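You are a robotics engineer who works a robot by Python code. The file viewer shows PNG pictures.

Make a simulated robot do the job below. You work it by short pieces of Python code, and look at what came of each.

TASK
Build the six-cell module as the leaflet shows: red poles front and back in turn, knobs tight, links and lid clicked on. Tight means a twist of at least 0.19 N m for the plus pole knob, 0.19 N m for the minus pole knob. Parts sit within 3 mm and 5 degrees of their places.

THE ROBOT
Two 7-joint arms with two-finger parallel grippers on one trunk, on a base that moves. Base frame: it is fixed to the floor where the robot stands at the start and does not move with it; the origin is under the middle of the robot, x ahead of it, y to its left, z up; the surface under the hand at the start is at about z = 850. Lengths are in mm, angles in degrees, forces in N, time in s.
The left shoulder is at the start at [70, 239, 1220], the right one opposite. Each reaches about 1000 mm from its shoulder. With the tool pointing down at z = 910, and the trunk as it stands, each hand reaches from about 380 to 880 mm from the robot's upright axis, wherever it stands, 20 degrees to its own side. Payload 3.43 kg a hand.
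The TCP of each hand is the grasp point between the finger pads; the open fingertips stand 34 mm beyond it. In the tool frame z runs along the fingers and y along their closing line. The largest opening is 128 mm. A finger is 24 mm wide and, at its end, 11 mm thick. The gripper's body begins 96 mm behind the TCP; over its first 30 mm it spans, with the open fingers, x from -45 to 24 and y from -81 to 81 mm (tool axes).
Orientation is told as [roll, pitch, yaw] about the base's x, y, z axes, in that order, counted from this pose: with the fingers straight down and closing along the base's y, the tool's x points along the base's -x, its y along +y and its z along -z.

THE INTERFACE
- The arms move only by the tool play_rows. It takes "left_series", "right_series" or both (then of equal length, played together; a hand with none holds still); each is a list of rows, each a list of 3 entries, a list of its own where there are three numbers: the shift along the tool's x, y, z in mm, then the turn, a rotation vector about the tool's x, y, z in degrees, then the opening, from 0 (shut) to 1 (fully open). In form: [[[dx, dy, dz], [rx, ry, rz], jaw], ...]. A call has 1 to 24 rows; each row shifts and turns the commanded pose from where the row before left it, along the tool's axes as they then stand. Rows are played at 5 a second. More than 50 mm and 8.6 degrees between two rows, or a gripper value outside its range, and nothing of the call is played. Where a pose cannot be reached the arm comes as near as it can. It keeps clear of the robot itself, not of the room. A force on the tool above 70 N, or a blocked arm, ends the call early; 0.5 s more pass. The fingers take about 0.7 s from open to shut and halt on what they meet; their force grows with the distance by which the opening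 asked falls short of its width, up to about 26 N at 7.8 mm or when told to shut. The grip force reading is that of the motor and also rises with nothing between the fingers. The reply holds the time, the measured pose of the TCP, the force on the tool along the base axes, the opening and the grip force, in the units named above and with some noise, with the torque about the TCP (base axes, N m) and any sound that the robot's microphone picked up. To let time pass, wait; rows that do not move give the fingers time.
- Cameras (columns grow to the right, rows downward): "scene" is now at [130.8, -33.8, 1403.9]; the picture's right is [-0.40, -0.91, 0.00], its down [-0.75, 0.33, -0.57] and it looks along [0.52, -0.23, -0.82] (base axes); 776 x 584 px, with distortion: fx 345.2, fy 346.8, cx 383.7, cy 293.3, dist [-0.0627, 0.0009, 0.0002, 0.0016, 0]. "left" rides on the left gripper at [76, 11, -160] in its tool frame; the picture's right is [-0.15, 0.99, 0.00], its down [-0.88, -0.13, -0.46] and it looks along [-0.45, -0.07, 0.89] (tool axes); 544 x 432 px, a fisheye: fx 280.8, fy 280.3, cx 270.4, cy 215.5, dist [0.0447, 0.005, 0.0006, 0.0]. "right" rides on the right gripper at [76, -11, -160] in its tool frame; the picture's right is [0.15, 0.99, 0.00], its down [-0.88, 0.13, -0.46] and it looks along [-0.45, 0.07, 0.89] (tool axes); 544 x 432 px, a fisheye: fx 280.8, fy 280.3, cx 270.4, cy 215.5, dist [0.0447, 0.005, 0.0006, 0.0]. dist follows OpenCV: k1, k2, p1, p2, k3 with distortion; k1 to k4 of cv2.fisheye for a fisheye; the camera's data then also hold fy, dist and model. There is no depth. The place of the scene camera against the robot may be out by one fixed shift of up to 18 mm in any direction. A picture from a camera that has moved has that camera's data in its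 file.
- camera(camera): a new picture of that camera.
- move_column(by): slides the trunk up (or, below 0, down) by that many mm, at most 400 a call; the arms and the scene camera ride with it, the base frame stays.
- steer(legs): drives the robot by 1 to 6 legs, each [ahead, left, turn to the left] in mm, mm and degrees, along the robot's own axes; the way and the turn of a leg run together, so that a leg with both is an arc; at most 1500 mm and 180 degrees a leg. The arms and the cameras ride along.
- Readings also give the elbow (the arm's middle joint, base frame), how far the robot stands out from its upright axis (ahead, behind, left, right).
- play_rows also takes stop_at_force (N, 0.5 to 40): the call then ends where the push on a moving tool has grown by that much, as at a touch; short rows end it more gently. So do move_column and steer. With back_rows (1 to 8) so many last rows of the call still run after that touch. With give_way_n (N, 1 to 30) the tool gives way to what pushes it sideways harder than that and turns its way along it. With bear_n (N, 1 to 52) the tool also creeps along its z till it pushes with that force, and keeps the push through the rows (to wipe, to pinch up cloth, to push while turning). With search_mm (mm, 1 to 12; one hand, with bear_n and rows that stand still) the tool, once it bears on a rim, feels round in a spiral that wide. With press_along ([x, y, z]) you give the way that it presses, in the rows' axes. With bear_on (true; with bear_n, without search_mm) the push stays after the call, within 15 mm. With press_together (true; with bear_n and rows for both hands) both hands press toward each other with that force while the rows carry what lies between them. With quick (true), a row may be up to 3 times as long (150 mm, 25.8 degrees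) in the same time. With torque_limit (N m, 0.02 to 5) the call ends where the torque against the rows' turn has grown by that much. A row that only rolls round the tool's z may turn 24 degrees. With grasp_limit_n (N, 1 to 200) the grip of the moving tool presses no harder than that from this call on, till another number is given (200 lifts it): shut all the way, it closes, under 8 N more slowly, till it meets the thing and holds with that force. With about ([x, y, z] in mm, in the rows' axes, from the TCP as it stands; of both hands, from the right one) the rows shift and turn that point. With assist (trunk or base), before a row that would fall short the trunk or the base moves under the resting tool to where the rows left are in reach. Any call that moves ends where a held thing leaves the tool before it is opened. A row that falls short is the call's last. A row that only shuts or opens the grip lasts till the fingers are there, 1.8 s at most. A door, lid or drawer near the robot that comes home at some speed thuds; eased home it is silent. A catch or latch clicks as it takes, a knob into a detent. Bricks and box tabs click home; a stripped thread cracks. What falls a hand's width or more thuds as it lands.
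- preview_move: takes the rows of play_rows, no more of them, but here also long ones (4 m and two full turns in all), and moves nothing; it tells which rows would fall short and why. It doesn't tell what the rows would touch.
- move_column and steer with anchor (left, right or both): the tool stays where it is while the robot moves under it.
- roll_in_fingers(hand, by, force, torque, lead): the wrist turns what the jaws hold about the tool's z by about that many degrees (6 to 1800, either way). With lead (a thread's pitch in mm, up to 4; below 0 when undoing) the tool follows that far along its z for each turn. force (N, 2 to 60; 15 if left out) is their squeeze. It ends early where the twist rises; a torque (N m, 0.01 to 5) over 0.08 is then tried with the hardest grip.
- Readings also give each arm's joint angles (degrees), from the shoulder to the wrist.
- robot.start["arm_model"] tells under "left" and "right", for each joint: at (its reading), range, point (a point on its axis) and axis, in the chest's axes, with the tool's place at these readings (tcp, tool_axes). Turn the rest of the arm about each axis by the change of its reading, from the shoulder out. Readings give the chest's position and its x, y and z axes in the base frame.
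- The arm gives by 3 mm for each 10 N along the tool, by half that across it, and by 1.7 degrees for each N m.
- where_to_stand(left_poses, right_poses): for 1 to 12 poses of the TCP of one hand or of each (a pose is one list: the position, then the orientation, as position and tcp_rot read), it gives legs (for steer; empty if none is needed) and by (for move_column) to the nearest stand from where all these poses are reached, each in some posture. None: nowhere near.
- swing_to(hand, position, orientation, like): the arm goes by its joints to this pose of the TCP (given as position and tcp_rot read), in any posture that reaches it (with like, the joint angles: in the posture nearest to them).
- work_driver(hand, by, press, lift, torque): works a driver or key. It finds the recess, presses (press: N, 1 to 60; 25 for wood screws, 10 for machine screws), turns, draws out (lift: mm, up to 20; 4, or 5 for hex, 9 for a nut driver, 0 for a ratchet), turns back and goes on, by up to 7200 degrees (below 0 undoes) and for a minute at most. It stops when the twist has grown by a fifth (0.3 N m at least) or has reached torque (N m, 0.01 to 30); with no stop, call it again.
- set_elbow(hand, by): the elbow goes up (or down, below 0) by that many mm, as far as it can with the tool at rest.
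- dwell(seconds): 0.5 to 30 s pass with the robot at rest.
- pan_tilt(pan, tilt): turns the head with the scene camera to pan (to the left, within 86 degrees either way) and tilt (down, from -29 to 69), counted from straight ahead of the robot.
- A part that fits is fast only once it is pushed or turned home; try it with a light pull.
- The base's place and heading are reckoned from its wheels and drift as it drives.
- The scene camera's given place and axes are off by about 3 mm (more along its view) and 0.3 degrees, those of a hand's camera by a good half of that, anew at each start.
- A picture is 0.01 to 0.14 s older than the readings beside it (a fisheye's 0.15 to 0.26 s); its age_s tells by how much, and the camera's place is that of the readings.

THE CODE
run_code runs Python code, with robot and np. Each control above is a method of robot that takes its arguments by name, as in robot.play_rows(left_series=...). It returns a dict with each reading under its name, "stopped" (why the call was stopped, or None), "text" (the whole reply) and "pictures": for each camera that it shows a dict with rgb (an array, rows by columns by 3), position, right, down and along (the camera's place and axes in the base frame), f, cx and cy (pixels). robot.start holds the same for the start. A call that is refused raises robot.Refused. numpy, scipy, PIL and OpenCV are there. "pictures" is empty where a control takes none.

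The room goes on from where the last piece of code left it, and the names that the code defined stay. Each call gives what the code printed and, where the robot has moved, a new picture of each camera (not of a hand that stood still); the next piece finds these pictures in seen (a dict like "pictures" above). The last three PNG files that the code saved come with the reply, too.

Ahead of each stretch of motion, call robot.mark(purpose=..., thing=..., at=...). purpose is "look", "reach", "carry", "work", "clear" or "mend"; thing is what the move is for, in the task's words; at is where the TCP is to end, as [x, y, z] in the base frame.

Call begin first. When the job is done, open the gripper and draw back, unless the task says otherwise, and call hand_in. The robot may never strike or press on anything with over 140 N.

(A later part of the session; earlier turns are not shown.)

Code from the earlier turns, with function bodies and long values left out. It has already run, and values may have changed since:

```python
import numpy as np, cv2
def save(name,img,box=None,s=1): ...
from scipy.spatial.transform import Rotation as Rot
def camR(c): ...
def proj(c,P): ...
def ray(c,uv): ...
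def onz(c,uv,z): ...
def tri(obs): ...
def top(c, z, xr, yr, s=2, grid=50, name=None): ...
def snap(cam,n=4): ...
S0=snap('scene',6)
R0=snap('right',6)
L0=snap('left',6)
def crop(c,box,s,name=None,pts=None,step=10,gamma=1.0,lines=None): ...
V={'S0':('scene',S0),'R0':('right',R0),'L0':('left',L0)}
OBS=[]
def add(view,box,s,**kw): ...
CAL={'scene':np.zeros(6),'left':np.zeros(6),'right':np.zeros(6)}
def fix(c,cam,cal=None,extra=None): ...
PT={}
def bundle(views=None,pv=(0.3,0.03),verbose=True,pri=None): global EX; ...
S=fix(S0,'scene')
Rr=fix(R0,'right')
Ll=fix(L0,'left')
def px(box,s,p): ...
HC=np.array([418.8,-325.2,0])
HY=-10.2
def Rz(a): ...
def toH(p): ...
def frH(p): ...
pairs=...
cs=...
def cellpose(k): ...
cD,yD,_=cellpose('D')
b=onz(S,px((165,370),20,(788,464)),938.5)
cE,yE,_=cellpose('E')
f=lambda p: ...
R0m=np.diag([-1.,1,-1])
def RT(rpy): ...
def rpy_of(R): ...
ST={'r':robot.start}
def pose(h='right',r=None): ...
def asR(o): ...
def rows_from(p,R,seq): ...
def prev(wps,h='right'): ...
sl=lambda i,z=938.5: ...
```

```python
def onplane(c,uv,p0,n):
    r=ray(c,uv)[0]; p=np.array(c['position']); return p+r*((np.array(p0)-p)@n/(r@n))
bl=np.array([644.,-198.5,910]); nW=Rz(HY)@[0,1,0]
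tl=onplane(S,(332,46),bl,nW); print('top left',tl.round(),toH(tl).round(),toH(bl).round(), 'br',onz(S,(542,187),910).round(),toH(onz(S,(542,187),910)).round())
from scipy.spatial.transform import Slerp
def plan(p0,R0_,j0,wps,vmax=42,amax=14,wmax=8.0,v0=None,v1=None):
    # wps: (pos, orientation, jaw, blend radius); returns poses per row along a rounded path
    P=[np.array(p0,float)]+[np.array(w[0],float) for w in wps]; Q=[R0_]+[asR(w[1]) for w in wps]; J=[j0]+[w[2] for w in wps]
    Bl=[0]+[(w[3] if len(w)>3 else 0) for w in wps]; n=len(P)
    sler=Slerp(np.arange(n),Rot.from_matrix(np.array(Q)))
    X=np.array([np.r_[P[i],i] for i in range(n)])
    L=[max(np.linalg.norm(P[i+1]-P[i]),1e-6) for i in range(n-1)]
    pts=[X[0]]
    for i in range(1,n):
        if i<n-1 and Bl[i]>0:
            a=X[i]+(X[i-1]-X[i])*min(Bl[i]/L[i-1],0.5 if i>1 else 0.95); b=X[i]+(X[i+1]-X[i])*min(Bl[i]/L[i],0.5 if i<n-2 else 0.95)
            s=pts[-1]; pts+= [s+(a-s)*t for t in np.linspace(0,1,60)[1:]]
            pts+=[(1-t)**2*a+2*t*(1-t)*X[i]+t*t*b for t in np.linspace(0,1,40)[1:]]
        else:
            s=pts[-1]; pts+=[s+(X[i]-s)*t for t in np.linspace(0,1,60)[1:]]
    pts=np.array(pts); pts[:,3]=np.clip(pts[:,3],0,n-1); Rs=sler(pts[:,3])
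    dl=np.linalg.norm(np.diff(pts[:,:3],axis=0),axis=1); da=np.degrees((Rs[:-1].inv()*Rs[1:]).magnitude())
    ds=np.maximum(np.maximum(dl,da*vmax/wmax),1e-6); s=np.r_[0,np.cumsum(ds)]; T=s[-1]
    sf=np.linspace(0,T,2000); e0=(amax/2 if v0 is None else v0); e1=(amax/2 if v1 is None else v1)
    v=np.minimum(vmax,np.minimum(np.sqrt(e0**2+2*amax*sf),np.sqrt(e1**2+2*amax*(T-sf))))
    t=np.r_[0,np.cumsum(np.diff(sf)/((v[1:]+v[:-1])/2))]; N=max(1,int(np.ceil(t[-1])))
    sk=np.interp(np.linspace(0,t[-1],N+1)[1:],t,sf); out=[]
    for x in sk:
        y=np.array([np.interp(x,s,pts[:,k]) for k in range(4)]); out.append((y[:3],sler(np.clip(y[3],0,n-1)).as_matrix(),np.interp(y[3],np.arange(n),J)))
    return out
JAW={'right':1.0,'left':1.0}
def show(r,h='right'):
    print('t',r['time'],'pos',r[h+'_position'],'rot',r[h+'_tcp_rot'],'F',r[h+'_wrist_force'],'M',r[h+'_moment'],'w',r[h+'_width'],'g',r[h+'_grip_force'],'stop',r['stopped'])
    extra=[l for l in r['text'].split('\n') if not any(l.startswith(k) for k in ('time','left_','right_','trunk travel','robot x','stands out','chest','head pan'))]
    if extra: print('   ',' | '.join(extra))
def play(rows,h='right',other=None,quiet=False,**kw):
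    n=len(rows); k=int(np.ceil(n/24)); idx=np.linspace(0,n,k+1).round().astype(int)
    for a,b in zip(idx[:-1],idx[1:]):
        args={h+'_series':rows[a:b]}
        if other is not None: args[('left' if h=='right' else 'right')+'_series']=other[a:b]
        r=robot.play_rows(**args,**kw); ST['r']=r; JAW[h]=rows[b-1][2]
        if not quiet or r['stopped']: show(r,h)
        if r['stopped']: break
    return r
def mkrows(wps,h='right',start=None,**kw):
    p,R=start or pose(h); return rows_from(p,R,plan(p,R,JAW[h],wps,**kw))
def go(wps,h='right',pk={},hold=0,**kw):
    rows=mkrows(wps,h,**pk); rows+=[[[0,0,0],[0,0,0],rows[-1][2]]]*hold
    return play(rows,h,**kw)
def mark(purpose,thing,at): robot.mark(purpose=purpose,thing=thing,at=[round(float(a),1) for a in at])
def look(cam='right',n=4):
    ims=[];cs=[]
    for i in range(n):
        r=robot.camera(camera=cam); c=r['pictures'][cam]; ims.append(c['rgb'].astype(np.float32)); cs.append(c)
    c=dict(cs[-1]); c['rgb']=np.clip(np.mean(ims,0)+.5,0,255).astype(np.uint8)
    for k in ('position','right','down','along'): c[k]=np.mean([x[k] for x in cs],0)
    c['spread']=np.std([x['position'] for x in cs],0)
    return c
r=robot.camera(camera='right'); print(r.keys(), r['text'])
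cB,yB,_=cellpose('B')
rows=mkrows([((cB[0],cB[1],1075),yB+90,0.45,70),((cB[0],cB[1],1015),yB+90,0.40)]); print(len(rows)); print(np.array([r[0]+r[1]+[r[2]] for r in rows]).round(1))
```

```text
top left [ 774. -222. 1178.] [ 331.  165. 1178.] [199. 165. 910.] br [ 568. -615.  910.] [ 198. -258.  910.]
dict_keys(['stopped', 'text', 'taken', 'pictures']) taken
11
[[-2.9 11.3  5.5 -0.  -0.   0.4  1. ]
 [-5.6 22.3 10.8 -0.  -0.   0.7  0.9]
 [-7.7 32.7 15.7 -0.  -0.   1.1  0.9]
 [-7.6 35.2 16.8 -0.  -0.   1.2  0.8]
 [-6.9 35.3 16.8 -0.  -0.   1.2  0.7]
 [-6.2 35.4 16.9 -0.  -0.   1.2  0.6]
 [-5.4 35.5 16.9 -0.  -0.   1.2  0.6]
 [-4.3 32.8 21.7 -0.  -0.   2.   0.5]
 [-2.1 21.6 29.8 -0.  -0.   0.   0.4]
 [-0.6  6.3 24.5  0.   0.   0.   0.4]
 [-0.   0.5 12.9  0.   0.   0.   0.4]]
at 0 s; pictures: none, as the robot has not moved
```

```python
mark('reach','cell 1',(cB[0],cB[1],974))
r=go([((cB[0],cB[1],1075),yB+90,0.45,70),((cB[0],cB[1],1010),yB+90,0.36)])
R1=look('right'); S1=look('scene',6); L1=look('left'); print(R1['spread'],R1['position'])
crop(S1,(325,25,565,225),6,'a.png',gamma=1.2,step=50)
crop(R1,(60,0,480,300),3.5,'b.png',gamma=.7,step=20,pts=proj(fix(R1,'right'),np.array([PT[k] for k in PT if k[0] in 'BCE'])));
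```

```text
t 3.8 pos [504.9, -17.9, 1009.5] rot [-0.1, 0.2, -8.7] F [0.1, 0.2, 0.8] M [0.0, 0.02, -0.02] w 46.1 g 0.0 stop None
    right joints allow a turn about the tool's z of: [250.0, -90.0]
[0. 0. 0.] [ 429.8  -19.  1168.3]
at 4 s; pictures: scene, right, a.png, b.png
```

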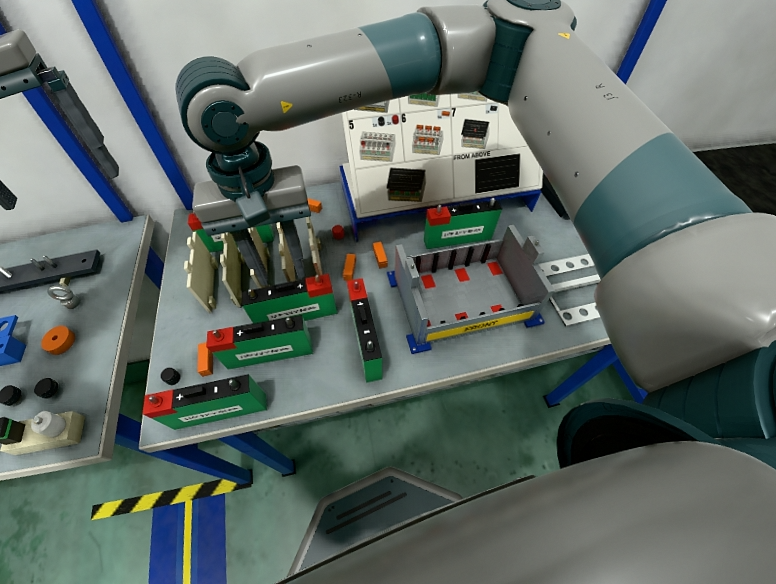

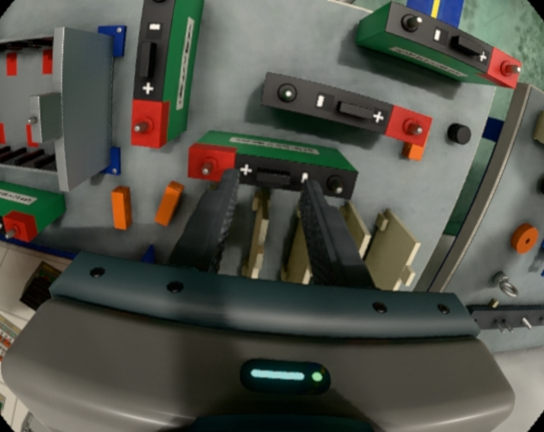

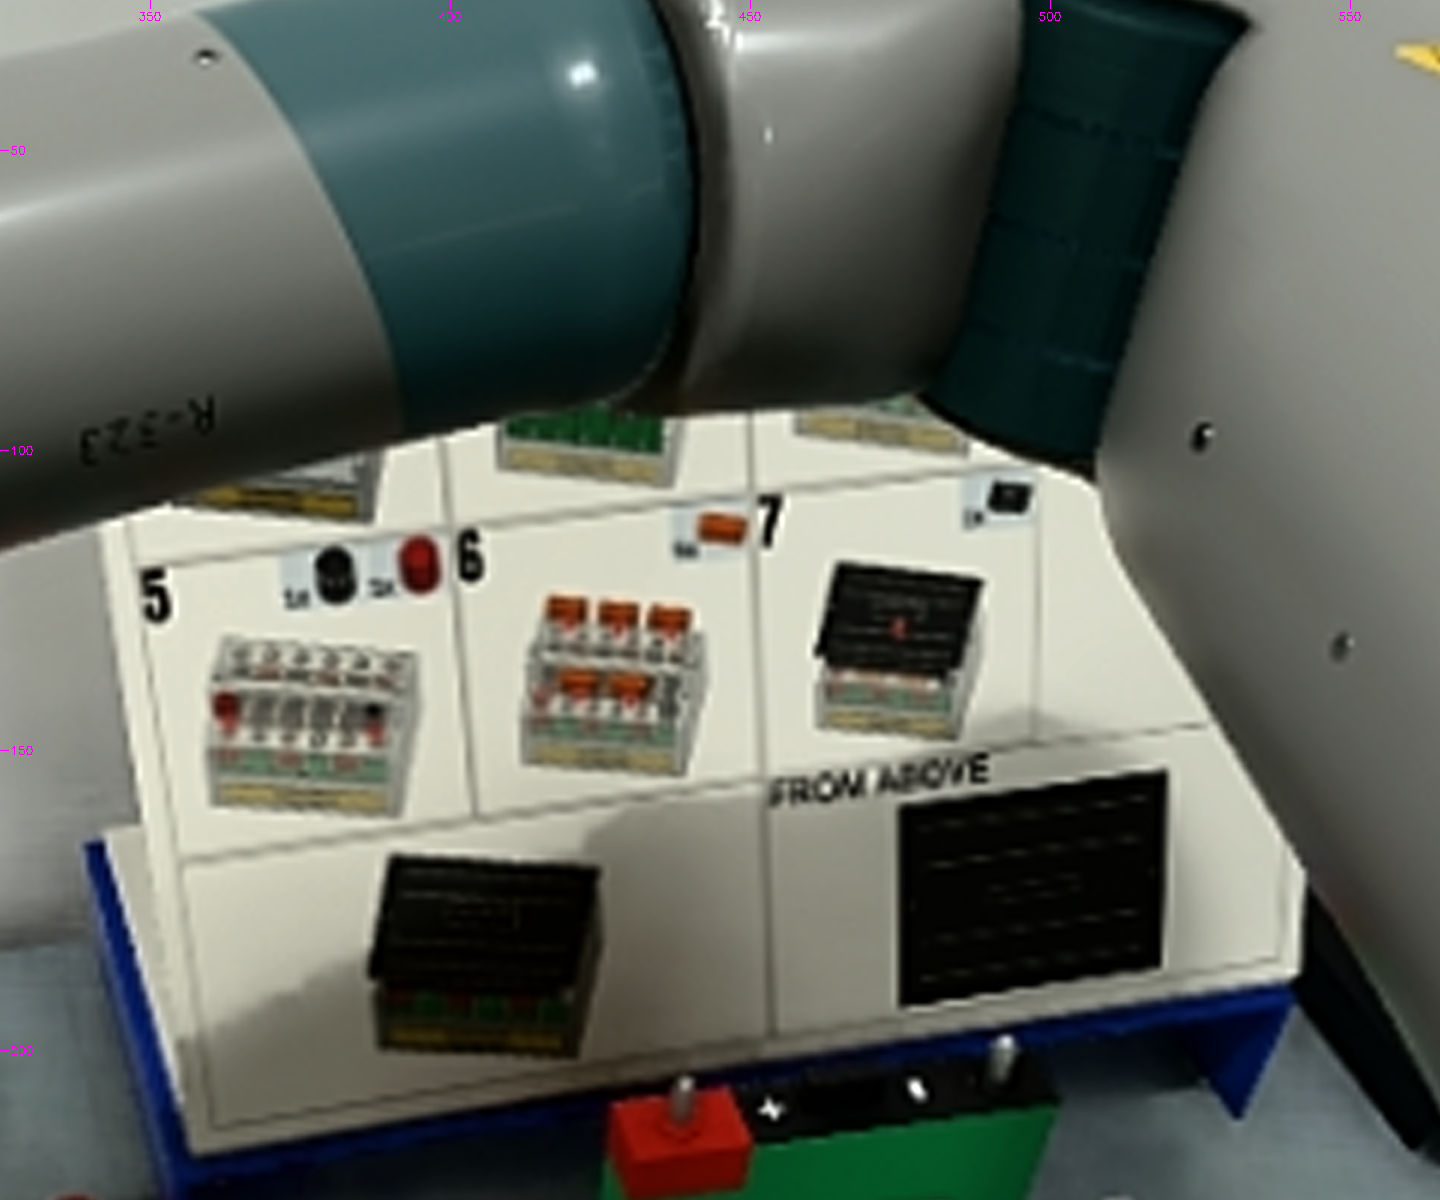

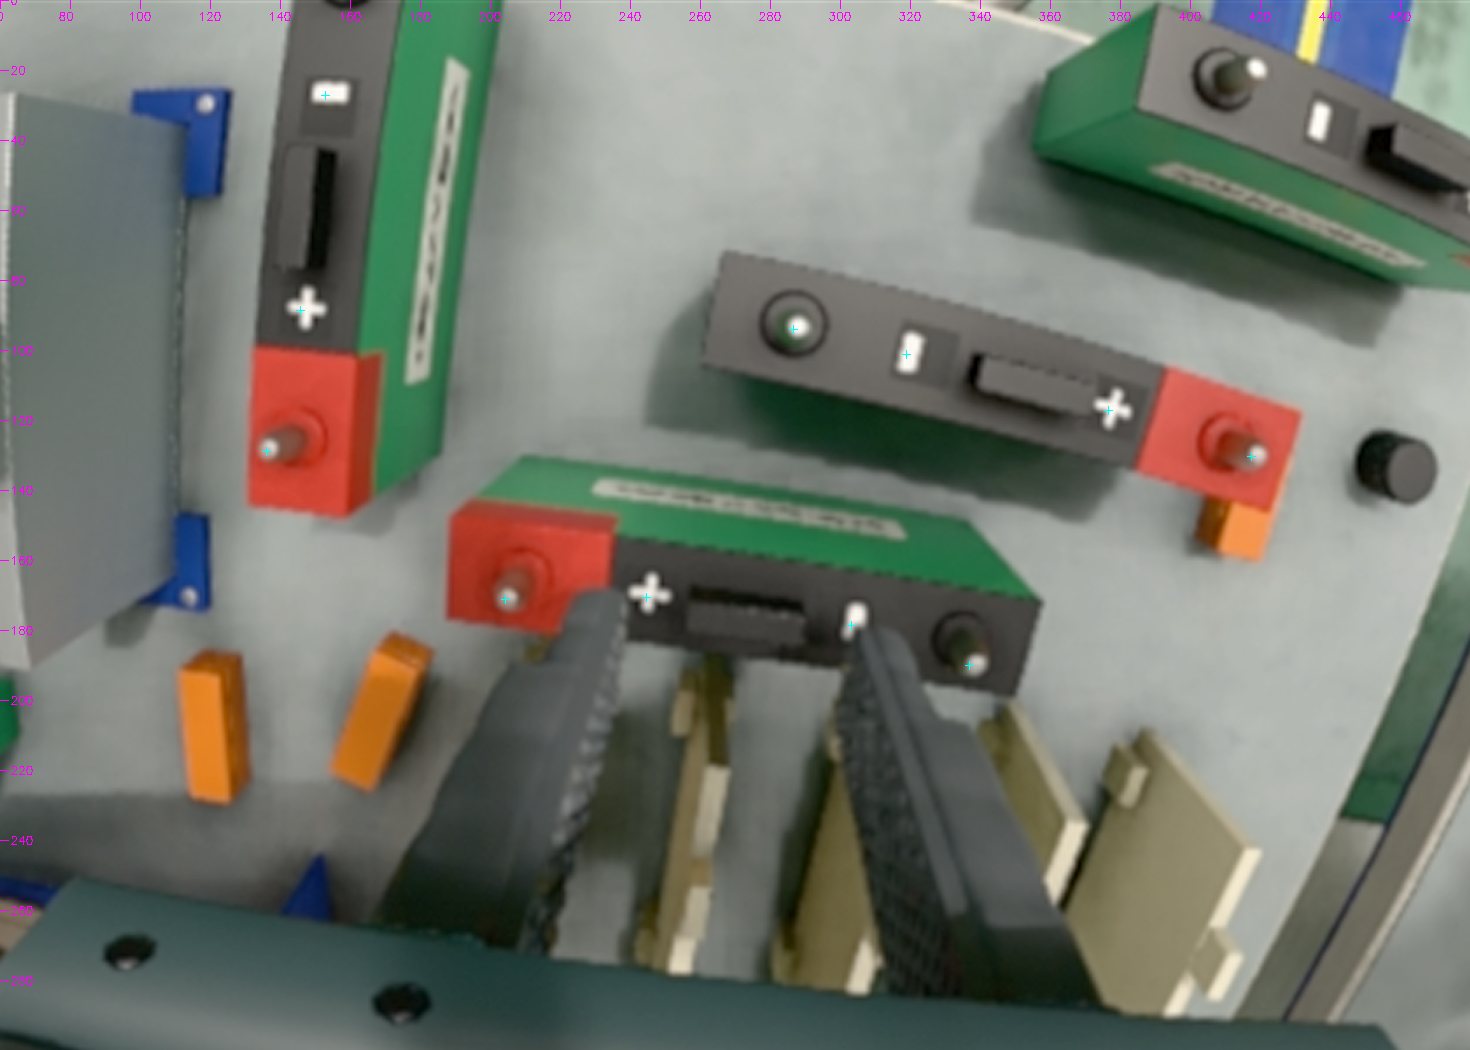

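```python
def cen(c,uv,r=4,mode='white',it=3):
    im=c['rgb'].astype(float)
    if mode=='white': g=im.min(2)
    elif mode=='red': g=im[...,0]-im[...,1]
    elif mode=='dark': g=-im.mean(2)
    uv=np.array(uv,float); s=4
    for _ in range(it):
        o=np.arange(-r,r+1e-6,1/s); X,Y=np.meshgrid(uv[0]+o,uv[1]+o)
        w=cv2.remap(g.astype(np.float32),X.astype(np.float32),Y.astype(np.float32),cv2.INTER_CUBIC); m=np.hypot(X-uv[0],Y-uv[1])<=r
        hi=w[m].max(); lo=np.percentile(w[m],25); t=lo+(hi-lo)*(0.55 if mode=='white' else 0.4)
        ww=np.clip(w-t,0,None)*m
        if mode!='white': ww=np.minimum(ww,(hi-lo)*.25)
        uv=np.array([(ww*X).sum(),(ww*Y).sum()])/ww.sum()
    return uv
V['R1']=('right',R1)
add('R1',(60,0),3.5,Em=(330,92),Ep=(306,307),Ept=(269,448),Bpt=(508,598),Bp=(650,592),Bmt=(975,663),Cmt=(798,326),Cm=(910,352),Cp=(1113,408),Cpt=(1255,456),Dmt=(1256,69),Dm=(1319,121),sFL=(205,103),sBL=(188,596),Kb=(1408,470,1))
def refine(view):
    for i,o in enumerate(OBS):
        if o[0]==view and (o[1][0] in 'ABCDEFs') and o[3]<0.9:
            tip=o[1].endswith('t') or o[1][0]=='s'; big=view[0]=='R' and view!='R0'
            u=cen(V[view][1],o[2],(3.5 if big else 2.5) if tip else (7 if big else 4.5))
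            if np.abs(u-o[2]).max()<1: OBS[i]=(o[0],o[1],u,0.3)
            else: print('kept',o[:2],u-o[2])
for v in V: refine(v)
bundle()
def tcp_from_cam(c,h='right'):
    Rc=camR(c); Rt=Rc.T@CT[h][0]; return np.array(c['position'])-Rt@CT[h][1],Rt
CT={}
for h in ('left','right'):
    p,R=pose(h,robot.start); c=robot.start['pictures'][h]; CT[h]=(camR(c)@R,R.T@(c['position']-p)); print(CT[h])
p,R=pose(); print(camR(R1)@R,R.T@(R1['position']-p))
print(S1['position'],S0['position'],S1['along'],S0['along'],L1['position'],L0['position'])
for k in 'B': print(k,cellpose(k))
```

```text
kept ('R0', 'Bmt') [1.74132114 1.0158585 ]
scene [-1.57 -8.06  2.8   0.26  0.13 -0.09] sd [2.08 2.21 2.02 0.18 0.14 0.11]
left [ 0.66 -0.98 -0.06 -0.05 -0.1   0.06] sd [1.37 1.39 1.84 0.14 0.13 0.11]
right [-0.18  0.83  0.04 -0.01 -0.06  0.01] sd [1.31 1.41 1.8  0.12 0.08 0.1 ]
L0 rms 0.07 []
R0 rms 0.16 []
R1 rms 0.13 []
S0 rms 0.13 []
Amt [731.9  -6.2 954.3] [1.7 1.4 2.2]
Apt [751.  102.5 955. ] [1.8 1.4 2.4]
Bm [510.6  10.1 938.7] [1.5 1.4 2. ]
Bmt [514.7  37.5 955.4] [1.5 1.3 1.9]
Bp [502.8 -40.6 938.8] [1.6 1.4 2. ]
Bpt [497.9 -71.4 955.2] [1.5 1.4 1.9]
Cm [444.4  20.6 938.7] [1.5 1.4 1.9]
Cmt [438.4  -6.1 955.7] [1.5 1.4 1.9]
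Cp [454.8  70.7 938.8] [1.5 1.3 2. ]
Cpt [460.9 101.8 956. ] [1.5 1.3 2. ]
Dm [378.6 119.6 939.2] [1.6 1.4 2. ]
Dmt [373.2  92.9 956.1] [1.6 1.4 2. ]
Dpt [392.8 201.1 957.1] [1.7 1.6 2.3]
Em [ 378.7 -110.7  938.5] [1.6 1.4 1.9]
Emt [ 351.5 -104.8  955.9] [1.7 1.5 2. ]
Ep [ 429.1 -120.1  938.6] [1.6 1.4 1.9]
Ept [ 459.6 -125.6  955.2] [1.6 1.4 1.9]
Fp [ 559.7 -370.7  936.8] [2.  1.6 2.6]
Fpt [ 566.4 -339.2  954.9] [2.  1.5 2.5]
Kb [473.5 215.8 867.4] [1.6 1.5 2.3]
h2 [ 477.7 -280.   850.5] [2.  1.6 2.9]
h4 [ 464.8 -350.8  850.4] [2.  1.7 3. ]
h6 [ 452.4 -422.6  849.6] [2.1 1.9 3.2]
pL [ 438.6 -215.3  978.3] [1.7 1.5 2.2]
pR [ 399.6 -433.6  977.3] [1.8 1.8 2.6]
sBL [ 524.5 -217.5  855. ] [1.7 1.6 2.3]
sFL [ 355.9 -187.7  853.7] [1.7 1.5 2. ]
sFR [ 312.3 -430.3  852.4] [1.9 1.8 2.6]
(array([[-0.14576168,  0.9893197 ,  0.00025094],
       [-0.8800503 , -0.12954656, -0.45686885],
       [-0.45195685, -0.06681481,  0.88953403]]), array([  75.47896347,    9.6       , -159.76850777]))
(array([[ 0.14611233,  0.98926796, -0.00031251],
       [-0.87967207,  0.12978077, -0.45753033],
       [-0.45257954,  0.06712573,  0.88919396]]), array([  75.57756705,  -12.3       , -158.96833445]))
[[ 0.14773728  0.98902502 -0.00178936]
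 [-0.88040023  0.1306865  -0.45586891]
 [-0.45063192  0.06892418  0.89004513]] [  74.62336819  -12.72371712 -158.51851609]
[ 131.5  -32.3 1405.3] [ 130.8  -33.8 1403.9] [ 0.5174 -0.2307 -0.824 ] [ 0.5178 -0.2298 -0.824 ] [ 567.1  228.2 1326.4] [ 567.7  226.2 1326.9]
B (array([506.29157818, -16.97238256, 938.5       ]), np.float64(-98.75330943291789), np.float64(110.19339069086841))
at 4 s; pictures: none, as the robot has not moved
```

```python
def auto(view,cam,c,names,r_tip=2.5,r_mark=4.5,tol=2.5,sig=0.3,verbose=True):
    V[view]=(cam,c); cf=fix(c,cam)
    OBS[:]=[o for o in OBS if not(o[0]==view and o[1] in names)]
    for k in names:
        u0=proj(cf,PT[k]); tip=k.endswith('t') or k[0] in 'sp'
        u=cen(c,u0,9 if cam!='scene' else 8,'red') if k[0]=='h' else cen(c,u0,r_tip if tip else r_mark)
        ok=np.abs(u-u0).max()<tol
        if verbose: print(k,(u-u0).round(2),'' if ok else 'dropped',end='; ')
        if ok: OBS.append((view,k,u,sig))
    if verbose: print()
auto('S1','scene',S1,['Cpt','Cp','Cm','Cmt','Dpt','Dm','Dmt','Ept','Ep','Em','Emt','Fpt','Fp','sFL','sFR','sBL','h2','h4','h6'])
auto('L1','left',L1,['Apt','Amt'])
print(ST['r']['text'])
crop(L1,(0,0,280,250),5.5,'b.png',gamma=.8);
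```

```text
Cpt [-0.22  0.36] ; Cp [-0.1  -0.01] ; Cm [ 0.04 -0.21] ; Cmt [-0.12  0.41] ; Dpt [0.35 0.15] ; Dm [-0.1  -0.07] ; Dmt [-0.01  0.12] ; Ept [0.02 0.11] ; Ep [ 0.08 -0.02] ; Em [-0.37  0.18] ; Emt [0.06 0.02] ; Fpt [0.19 0.76] ; Fp [0.04 0.1 ] ; sFL [-0.44  0.15] ; sFR [0.15 0.14] ; sBL [ 0.01 -1.01] ; h2 [-0.05  0.18] ; h4 [0.09 0.18] ; h6 [-0.51  0.21] ; 
Apt [ 1.17 -0.06] ; Amt [ 0.75 -0.78] ; 
time: 3.8
left_position: [642.0, 218.3, 1166.3]
left_tcp_rot: [0.0, 0.1, 0.0]
left_wrist_force: [-0.3, -0.2, 0.2]
left_moment: [0.0, -0.01, 0.02]
left_width: 127.8
left_grip_force: 0.0
left_joint angles: [107.8, 36.0, -89.6, 88.5, 104.2, -101.1, 54.0]
left_elbow: [417.6, 467.3, 1334.0]
right_position: [504.9, -17.9, 1009.5]
right_tcp_rot: [-0.1, 0.2, -8.7]
right_wrist_force: [0.1, 0.2, 0.8]
right_moment: [0.0, 0.02, -0.02]
right_width: 46.1
right_grip_force: 0.0
right_joint angles: [94.9, 20.2, -91.6, 112.7, -85.8, 88.3, -79.0]
right_elbow: [481.1, -357.6, 1255.6]
right joints allow a turn about the tool's z of: [250.0, -90.0]
trunk travel left (down, up): [-700.0, 240.0]
robot x, y, heading: [-3.1, 2.1, -0.0]
stands out: [698.0, 299.0, 539.0, 417.0]
chest position: [6.0, -0.5, 1220.9]
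chest axes: [[1.0, 0.0, -0.0046], [0.0, 1.0, -0.0006], [0.0046, 0.0006, 1.0]]
head pan, tilt: [-23.8, 55.3]
at 4 s; pictures: b.png
```

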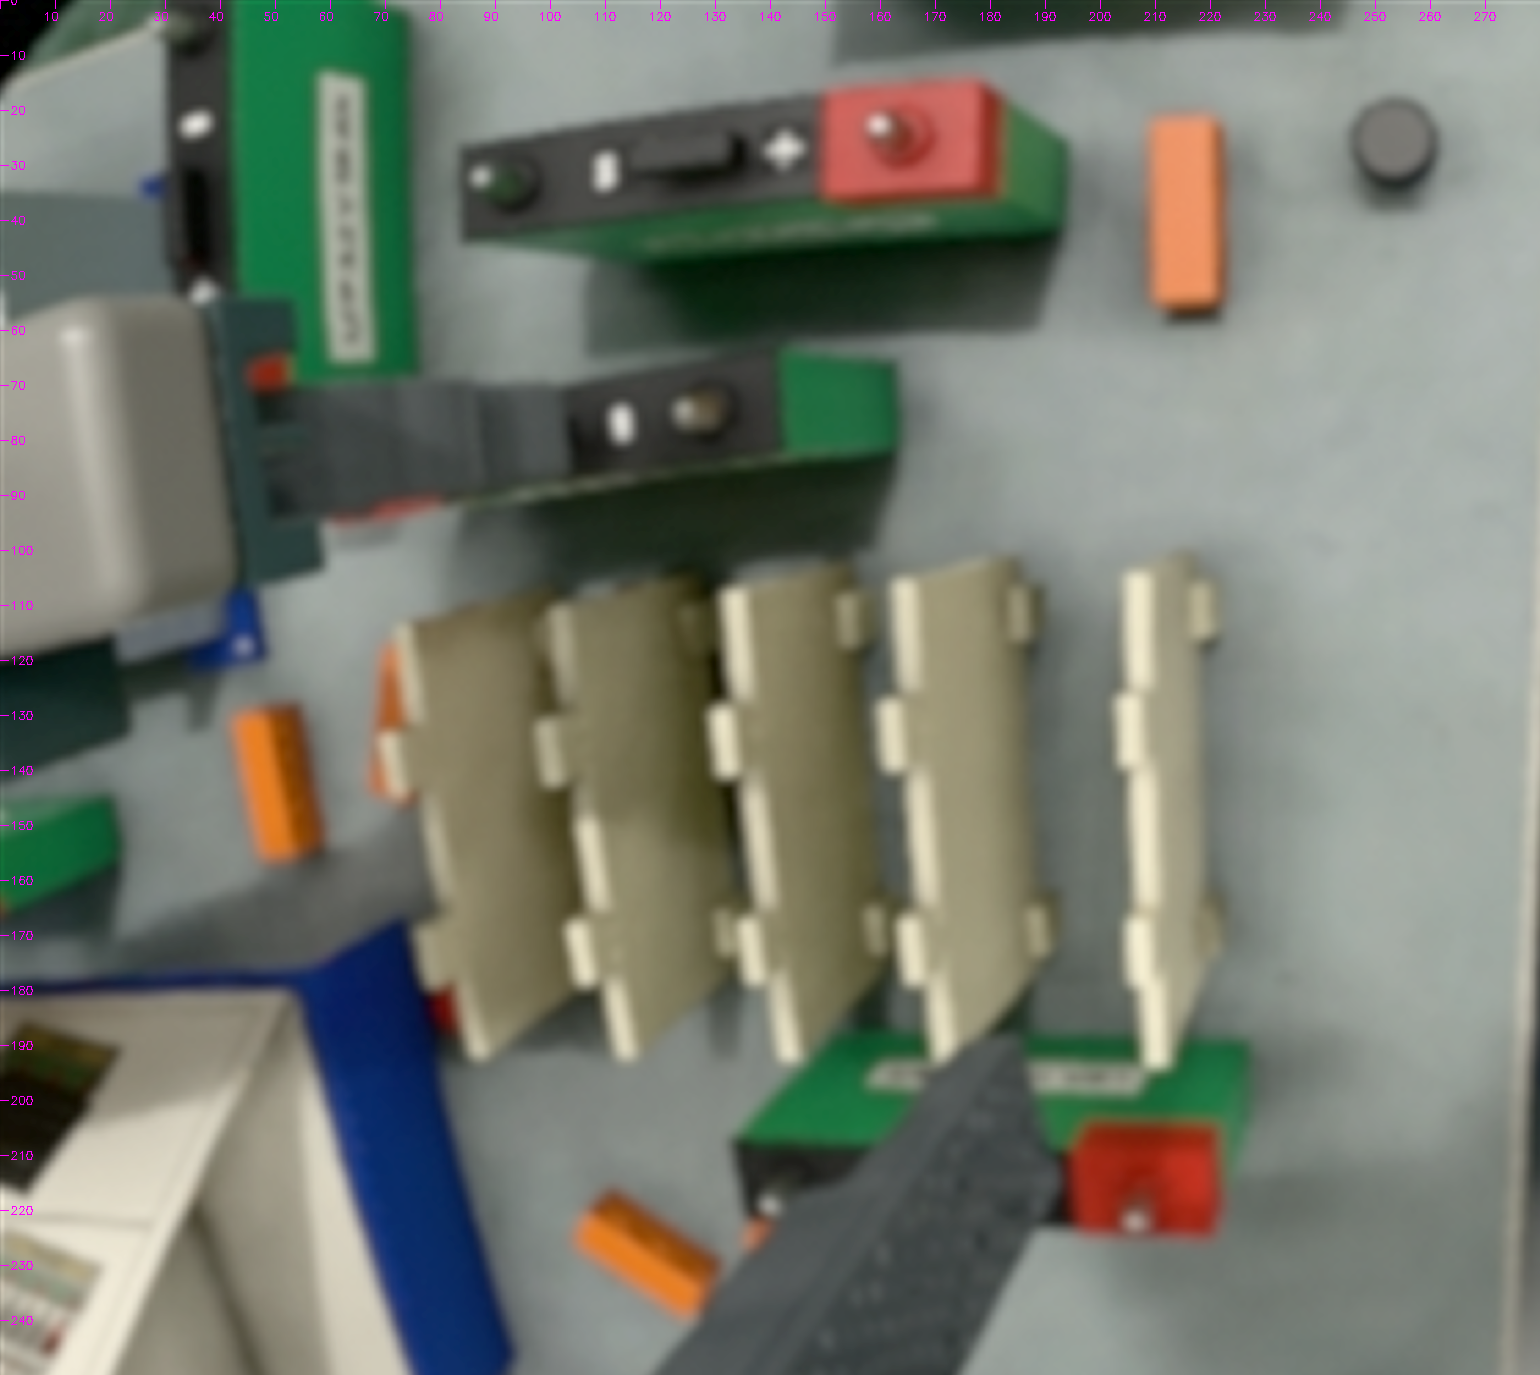

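```python
bundle(pv=(0.5,0.05),verbose=False); print(CAL)
def toolcam(c,h='right',off=None):
    # the picture's camera expressed in the tool frame
    M,t=CT[h]; d=dict(c); d['right'],d['down'],d['along']=M; d['position']=t if off is None else np.array(off,float); return fix(d,h)
CT['right']=((CT['right'][0]+camR(R1)@pose()[1])/2,np.array([76.,-11,-160]))
U,_,Vt=np.linalg.svd(CT['right'][0]); CT['right']=(U@Vt,CT['right'][1])
def fingers(w,hw=12):
    L=[]
    for s in (-1,1):
        a=s*w/2;b=s*(w/2+11)
        L.append([[hw,a,-90],[hw,a,34],[-hw,a,34],[-hw,a,-90]]); L.append([[hw,a,34],[hw,b,34],[hw,b,0]])
    return L
crop(toolcam(R1),(170,150,380,290),7,'a.png',gamma=.5,lines=fingers(46.1))
crop(toolcam(R0),(90,140,470,300),4,'b.png',gamma=.5,lines=fingers(127.7))
p,R=pose()
crop(fix(S1,'scene'),(225,205,325,315),10,'c.png',gamma=.6,lines=[np.array(l)@R.T+p for l in fingers(46.1)]);
```

```text
{'scene': array([-1.16876822, -9.15692626,  2.80522992,  0.36784594,  0.13919236, -0.0763474 ]), 'left': array([ 0.61071447, -0.7206745 , -0.05200336, -0.03354202, -0.02805012,  0.07750871]), 'right': array([-0.24893132,  0.44968917, -0.07008822,  0.03946903, -0.0215993 , -0.01543089])}
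at 4 s; pictures: a.png, b.png, c.png
```

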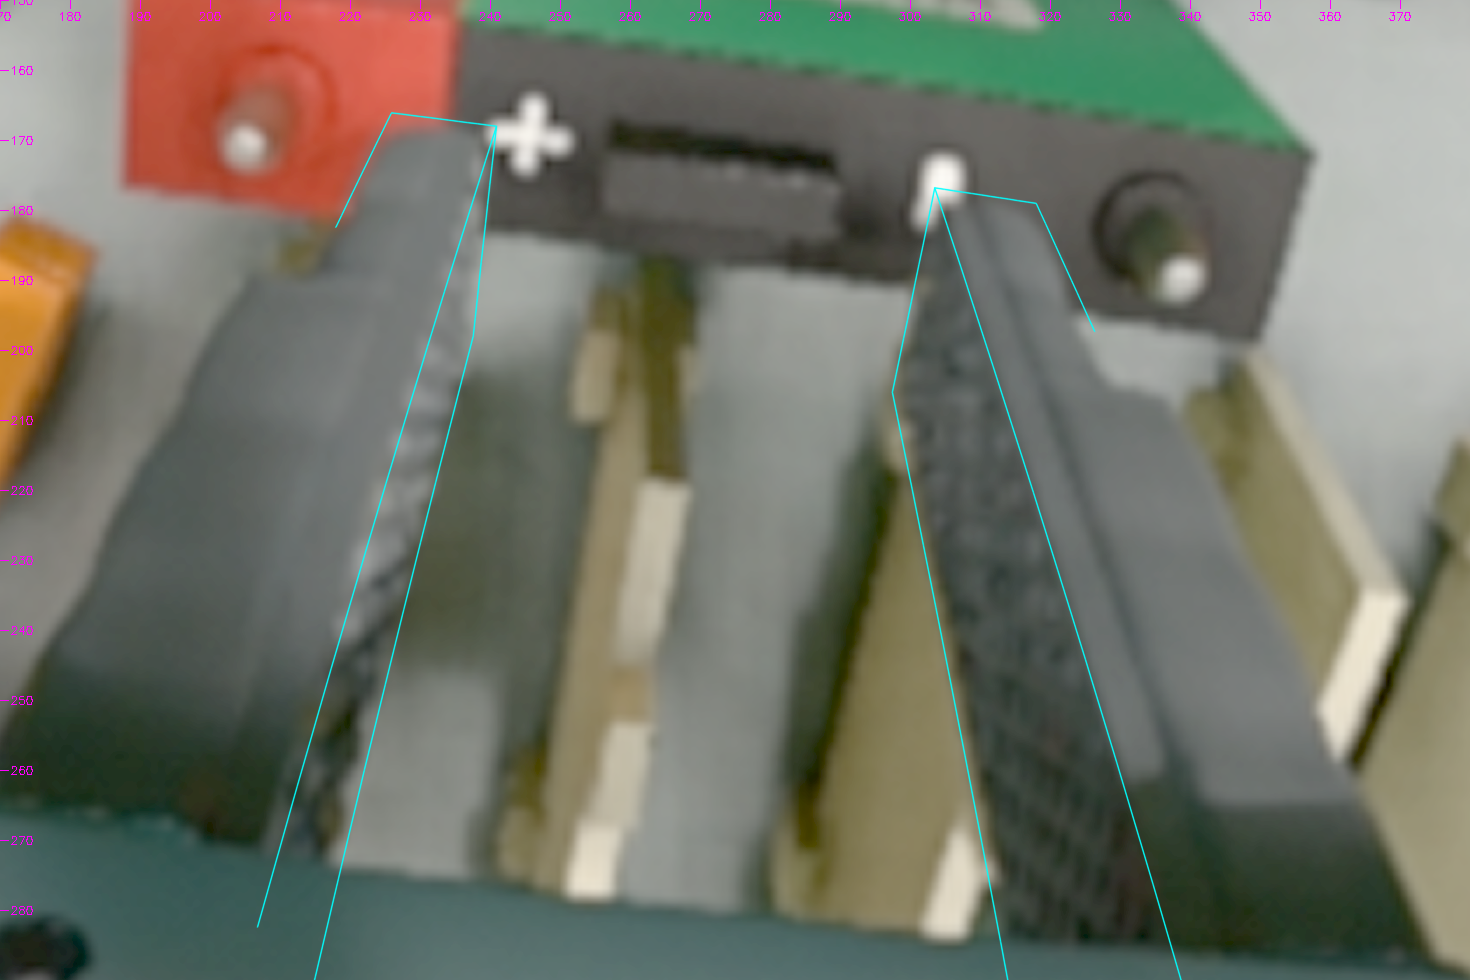

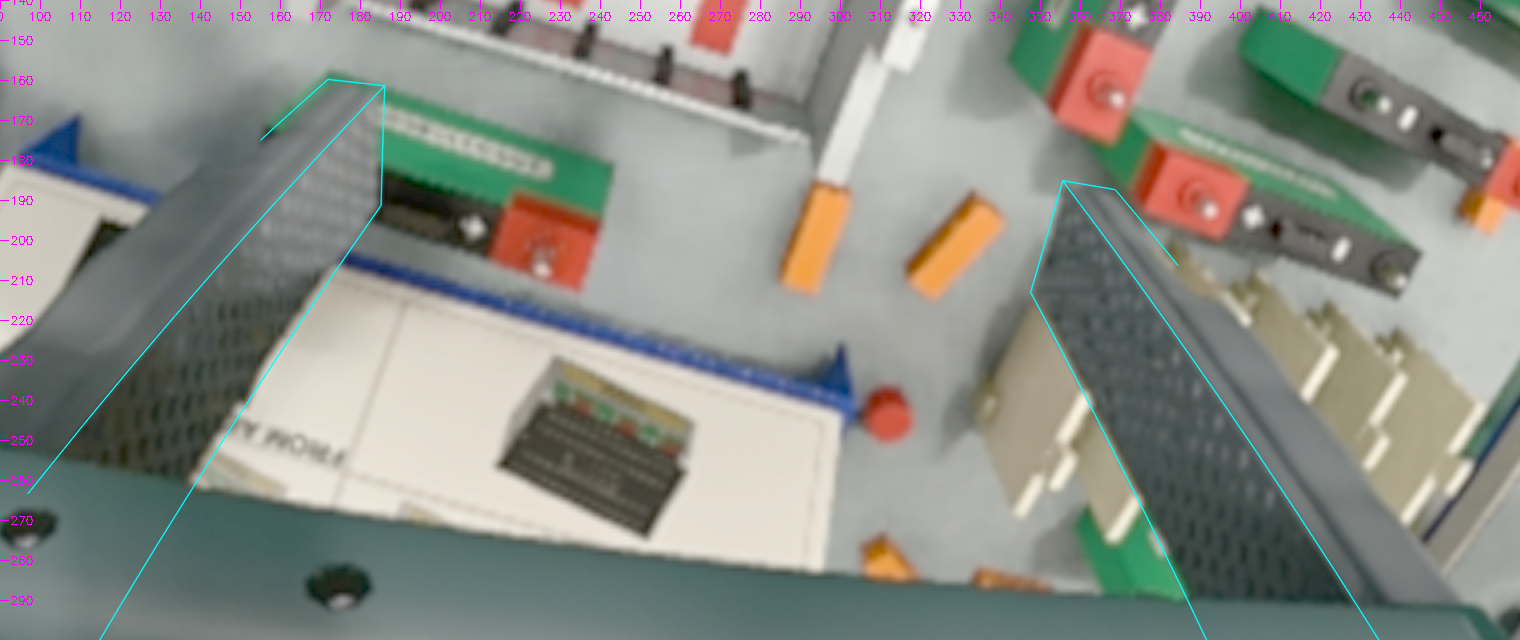

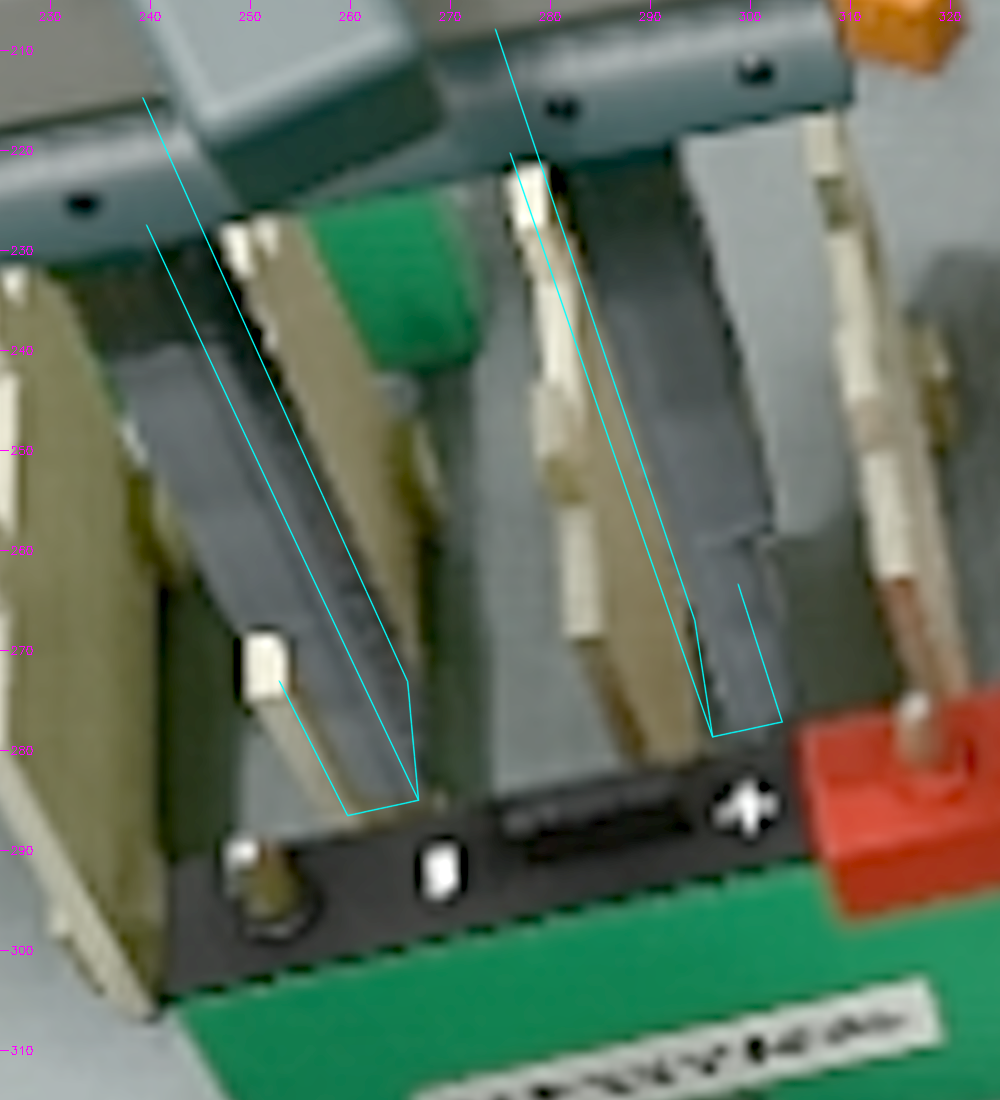

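```python
CT['left']=(CT['left'][0],np.array([76.,11,-160]))
def here(view=None,h='right',c=None):
    if view is not None:
        c=V[view][1]; c=fix(c,'x',{'x':EX[view]})
    elif c is None: c=robot.camera(camera=h)['pictures'][h]
    return tcp_from_cam(c,h)
p,R=here('R1'); print(p,rpy_of(R),EX['R1']); cB,yB,_=cellpose('B'); print(cB,yB)
rows=mkrows([((cB[0],cB[1],990),yB+90,0.33,10),((cB[0],cB[1],977),yB+90,0.33)],start=(p,R),vmax=20,amax=10)
r=play(rows)
r=play([[[0,0,1.0],[0,0,0],0.33]]*8,stop_at_force=3)
R2=look(); p,R=here(c=R2); print(p,rpy_of(R))
crop(toolcam(R2),(150,130,400,290),6,'a.png',gamma=.5,lines=fingers(r['right_width']));
```

```text
[ 506.16938414  -19.75874584 1007.98912648] [-0.06318855  0.22802756 -8.66056026] [-0.10990304  0.21215863  0.10495543  0.03120781  0.00519942 -0.00587603]
[506.33526289 -17.19263247 938.5       ] -98.80075252170096
t 4.9 pos [504.9, -15.8, 980.3] rot [0.1, -0.2, -9.2] F [0.2, -0.2, -0.4] M [0.0, 0.0, 0.0] w 42.2 g 0.0 stop None
    right joints allow a turn about the tool's z of: [250.0, -90.0]
t 7.0 pos [505.4, -15.1, 975.2] rot [0.0, -0.2, -9.2] F [-0.2, 0.0, 0.1] M [0.01, 0.02, 0.02] w 42.0 g 0.0 stop stopped in row 8 (right hand): the force on the tool changed by as much as was asked; the commanded pose now lies on the row's line, as far along as the tool got
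    right joints allow a turn about the tool's z of: [250.0, -90.0] | stopped in row 8 (right hand): the force on the tool changed by as much as was asked; the commanded pose now lies on the row's line, as far along as the tool got
[503.71754272 -15.03718064 973.41788513] [-0.03071905 -0.0179064  -9.16422278]
at 7 s; pictures: scene, right, a.png
```

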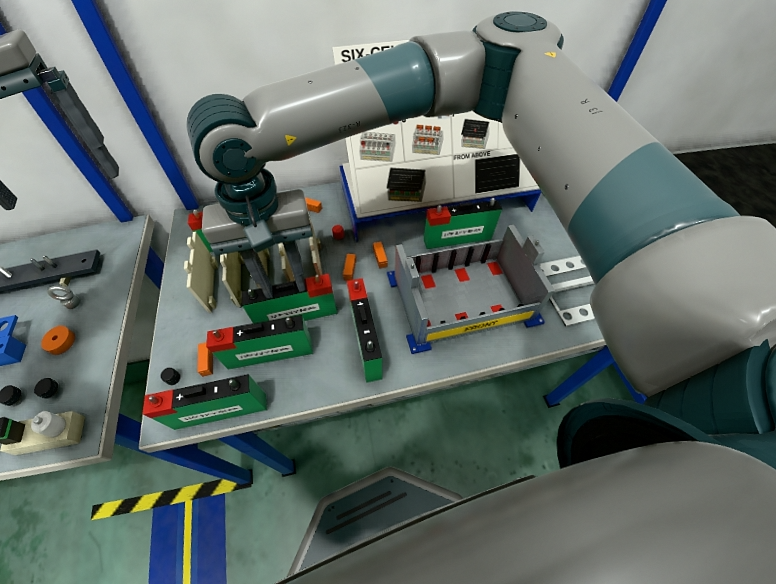

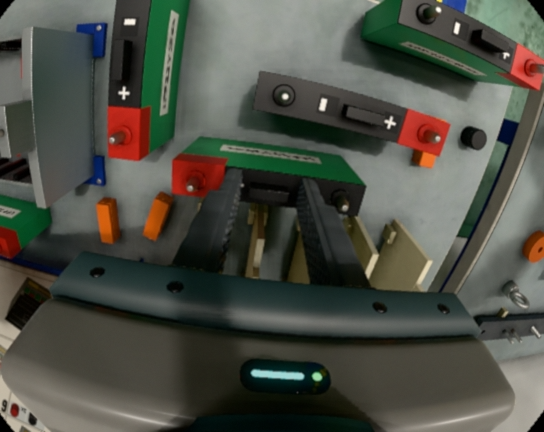

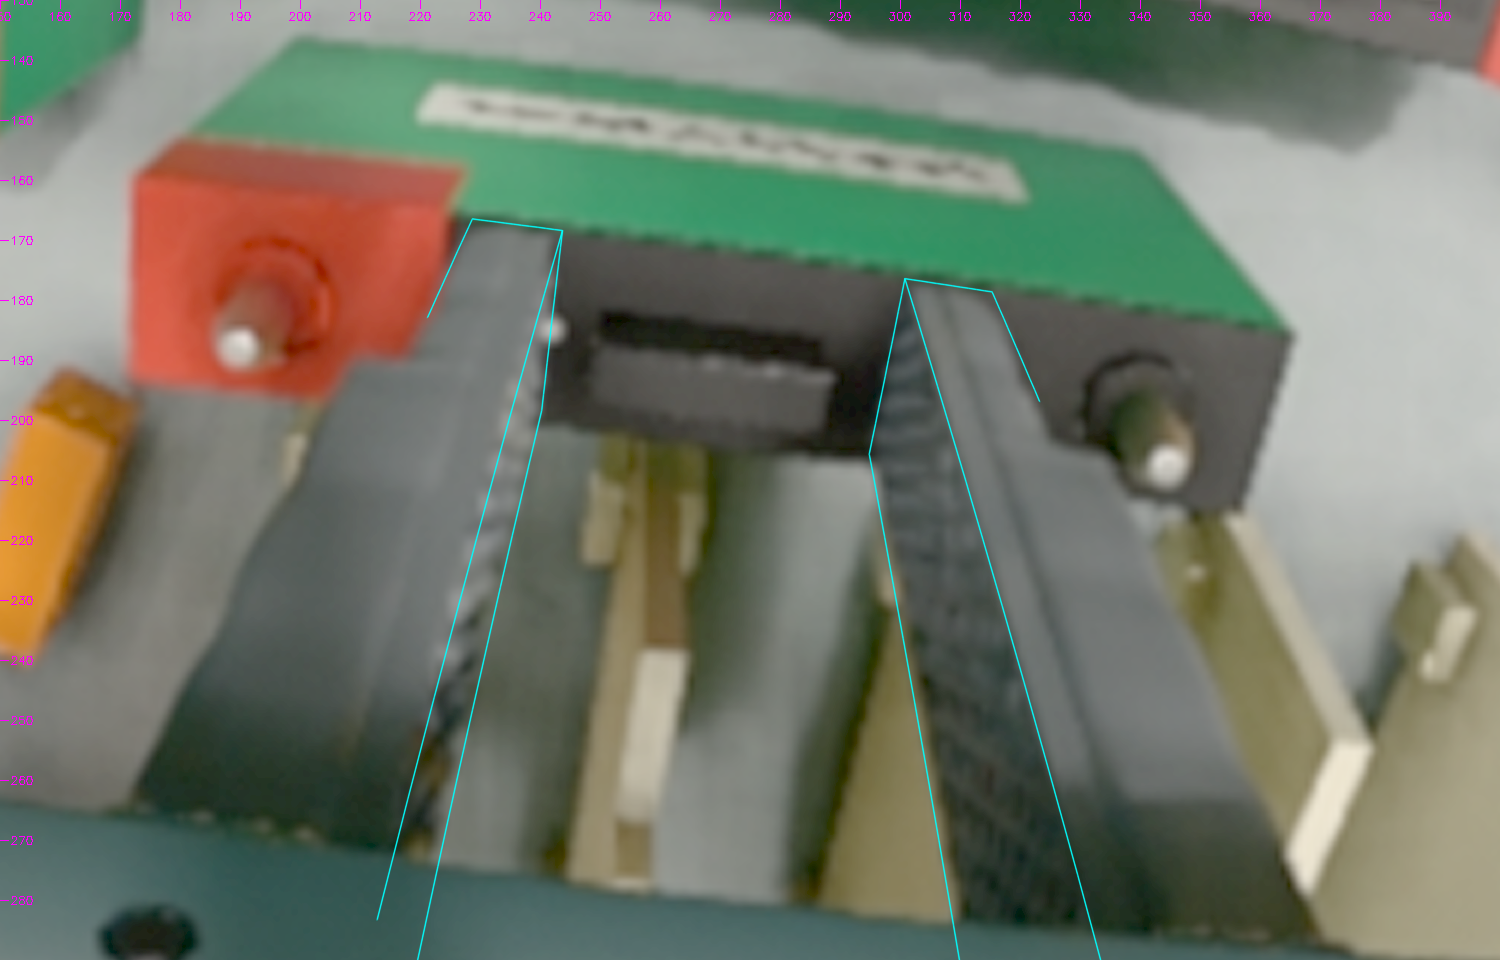

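```python
auto('R2','right',R2,['Em','Ep','Ept','Bpt','Bmt','Cmt','Cm','Cp','Cpt','Dmt','Dm','sFL','sBL'],r_tip=4,r_mark=8,tol=5)
bundle(pv=(1.0,0.12),verbose=False); print(CAL); print({k:v.round(2) for k,v in EX.items()})
for v in ('R0','R1','R2'): p,R=here(v); print(v,p.round(1),rpy_of(R).round(2))
print(cellpose('B'),PT['Bpt'],PT['Bmt'],PT['Bp'])
p,R=here('R2'); print('tips in tool',(PT['Bpt']-p)@R,(PT['Bmt']-p)@R)
```

```text
Em [ 1.42 -2.78] ; Ep [ 1.23 -2.86] ; Ept [ 1.27 -2.74] ; Bpt [ 1.08 -2.4 ] ; Bmt [ 1.62 -2.54] ; Cmt [ 2.11 -2.57] ; Cm [ 1.91 -2.54] ; Cp [ 1.76 -2.18] ; Cpt [ 1.78 -2.48] ; Dmt [ 1.8 -2. ] ; Dm [ 1.55 -1.89] ; sFL [ 0.45 -2.28] ; sBL [ 0.91 -2.45] ; 
{'scene': array([-1.30175144, -9.02131007,  2.26936383,  0.3906555 ,  0.11182731, -0.09242924]), 'left': array([ 0.63357186, -0.67948453,  0.01382791, -0.04896483, -0.02289923,  0.05407407]), 'right': array([-0.426673  ,  0.39331513, -0.07550328,  0.09128635, -0.01291705, -0.0357379 ])}
{'L0': array([ 0.58, -0.26, -0.02, -0.03, -0.04, -0.01]), 'L1': array([-0.35,  0.03,  0.02,  0.  ,  0.03,  0.03]), 'R0': array([ 0.26, -0.31, -0.32, -0.12, -0.02, -0.01]), 'R1': array([ 0.25, -0.24, -0.06,  0.02,  0.  , -0.03]), 'R2': array([-0.69,  0.72,  0.37,  0.15,  0.01,  0.02]), 'S0': array([-0.04,  0.12,  0.12,  0.02,  0.01, -0.02]), 'S1': array([ 0.02, -0.22, -0.09,  0.03,  0.01,  0.01])}
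R0 [ 438.2 -285.2 1202.3] [-0.03  0.16 -0.05]
R1 [ 505.7  -19.4 1007.9] [-0.05  0.24 -8.68]
R2 [504.9 -15.8 973.6] [-0.03 -0.17 -9.15]
(array([506.03529219, -17.03445285, 938.5       ]), np.float64(-98.80508534831984), np.float64(110.47241793778339)) [497.5800902  -71.61968912 954.84279965] [514.49049417  37.55078343 954.87866355] [502.49485116 -40.6909307  938.24289929]
tips in tool [ -1.5578755  -56.29329755  18.81545193] [-0.89640269 54.17709955 18.72087387]
at 7 s; pictures: none, as the robot has not moved
```

```python
r=play([[[-0.8,-1.0,0],[0,0,0.3],0.26],[[0,0,0],[0,0,0],0.0]])
mark('carry','cell 1',sl(1,976))
p,R=pose()
r=go([(p+[0,0,40],R,0.0)],pk=dict(vmax=15,amax=6))
R3=look()
crop(toolcam(R3),(150,120,400,280),6,'a.png',gamma=.6);
```

```text
t 7.8 pos [505.2, -16.0, 975.1] rot [0.0, -0.1, -9.1] F [-0.9, 2.1, 0.6] M [0.03, 0.04, 0.02] w 27.8 g 25.7 stop None
    right joints allow a turn about the tool's z of: [250.0, -90.0]
t 9.3 pos [506.3, -16.5, 1015.8] rot [0.0, 0.0, -9.1] F [-0.1, -0.5, -7.6] M [0.0, -0.01, -0.01] w 27.8 g 25.7 stop None
    right joints allow a turn about the tool's z of: [250.0, -90.0]
at 9 s; pictures: scene, right, a.png
```

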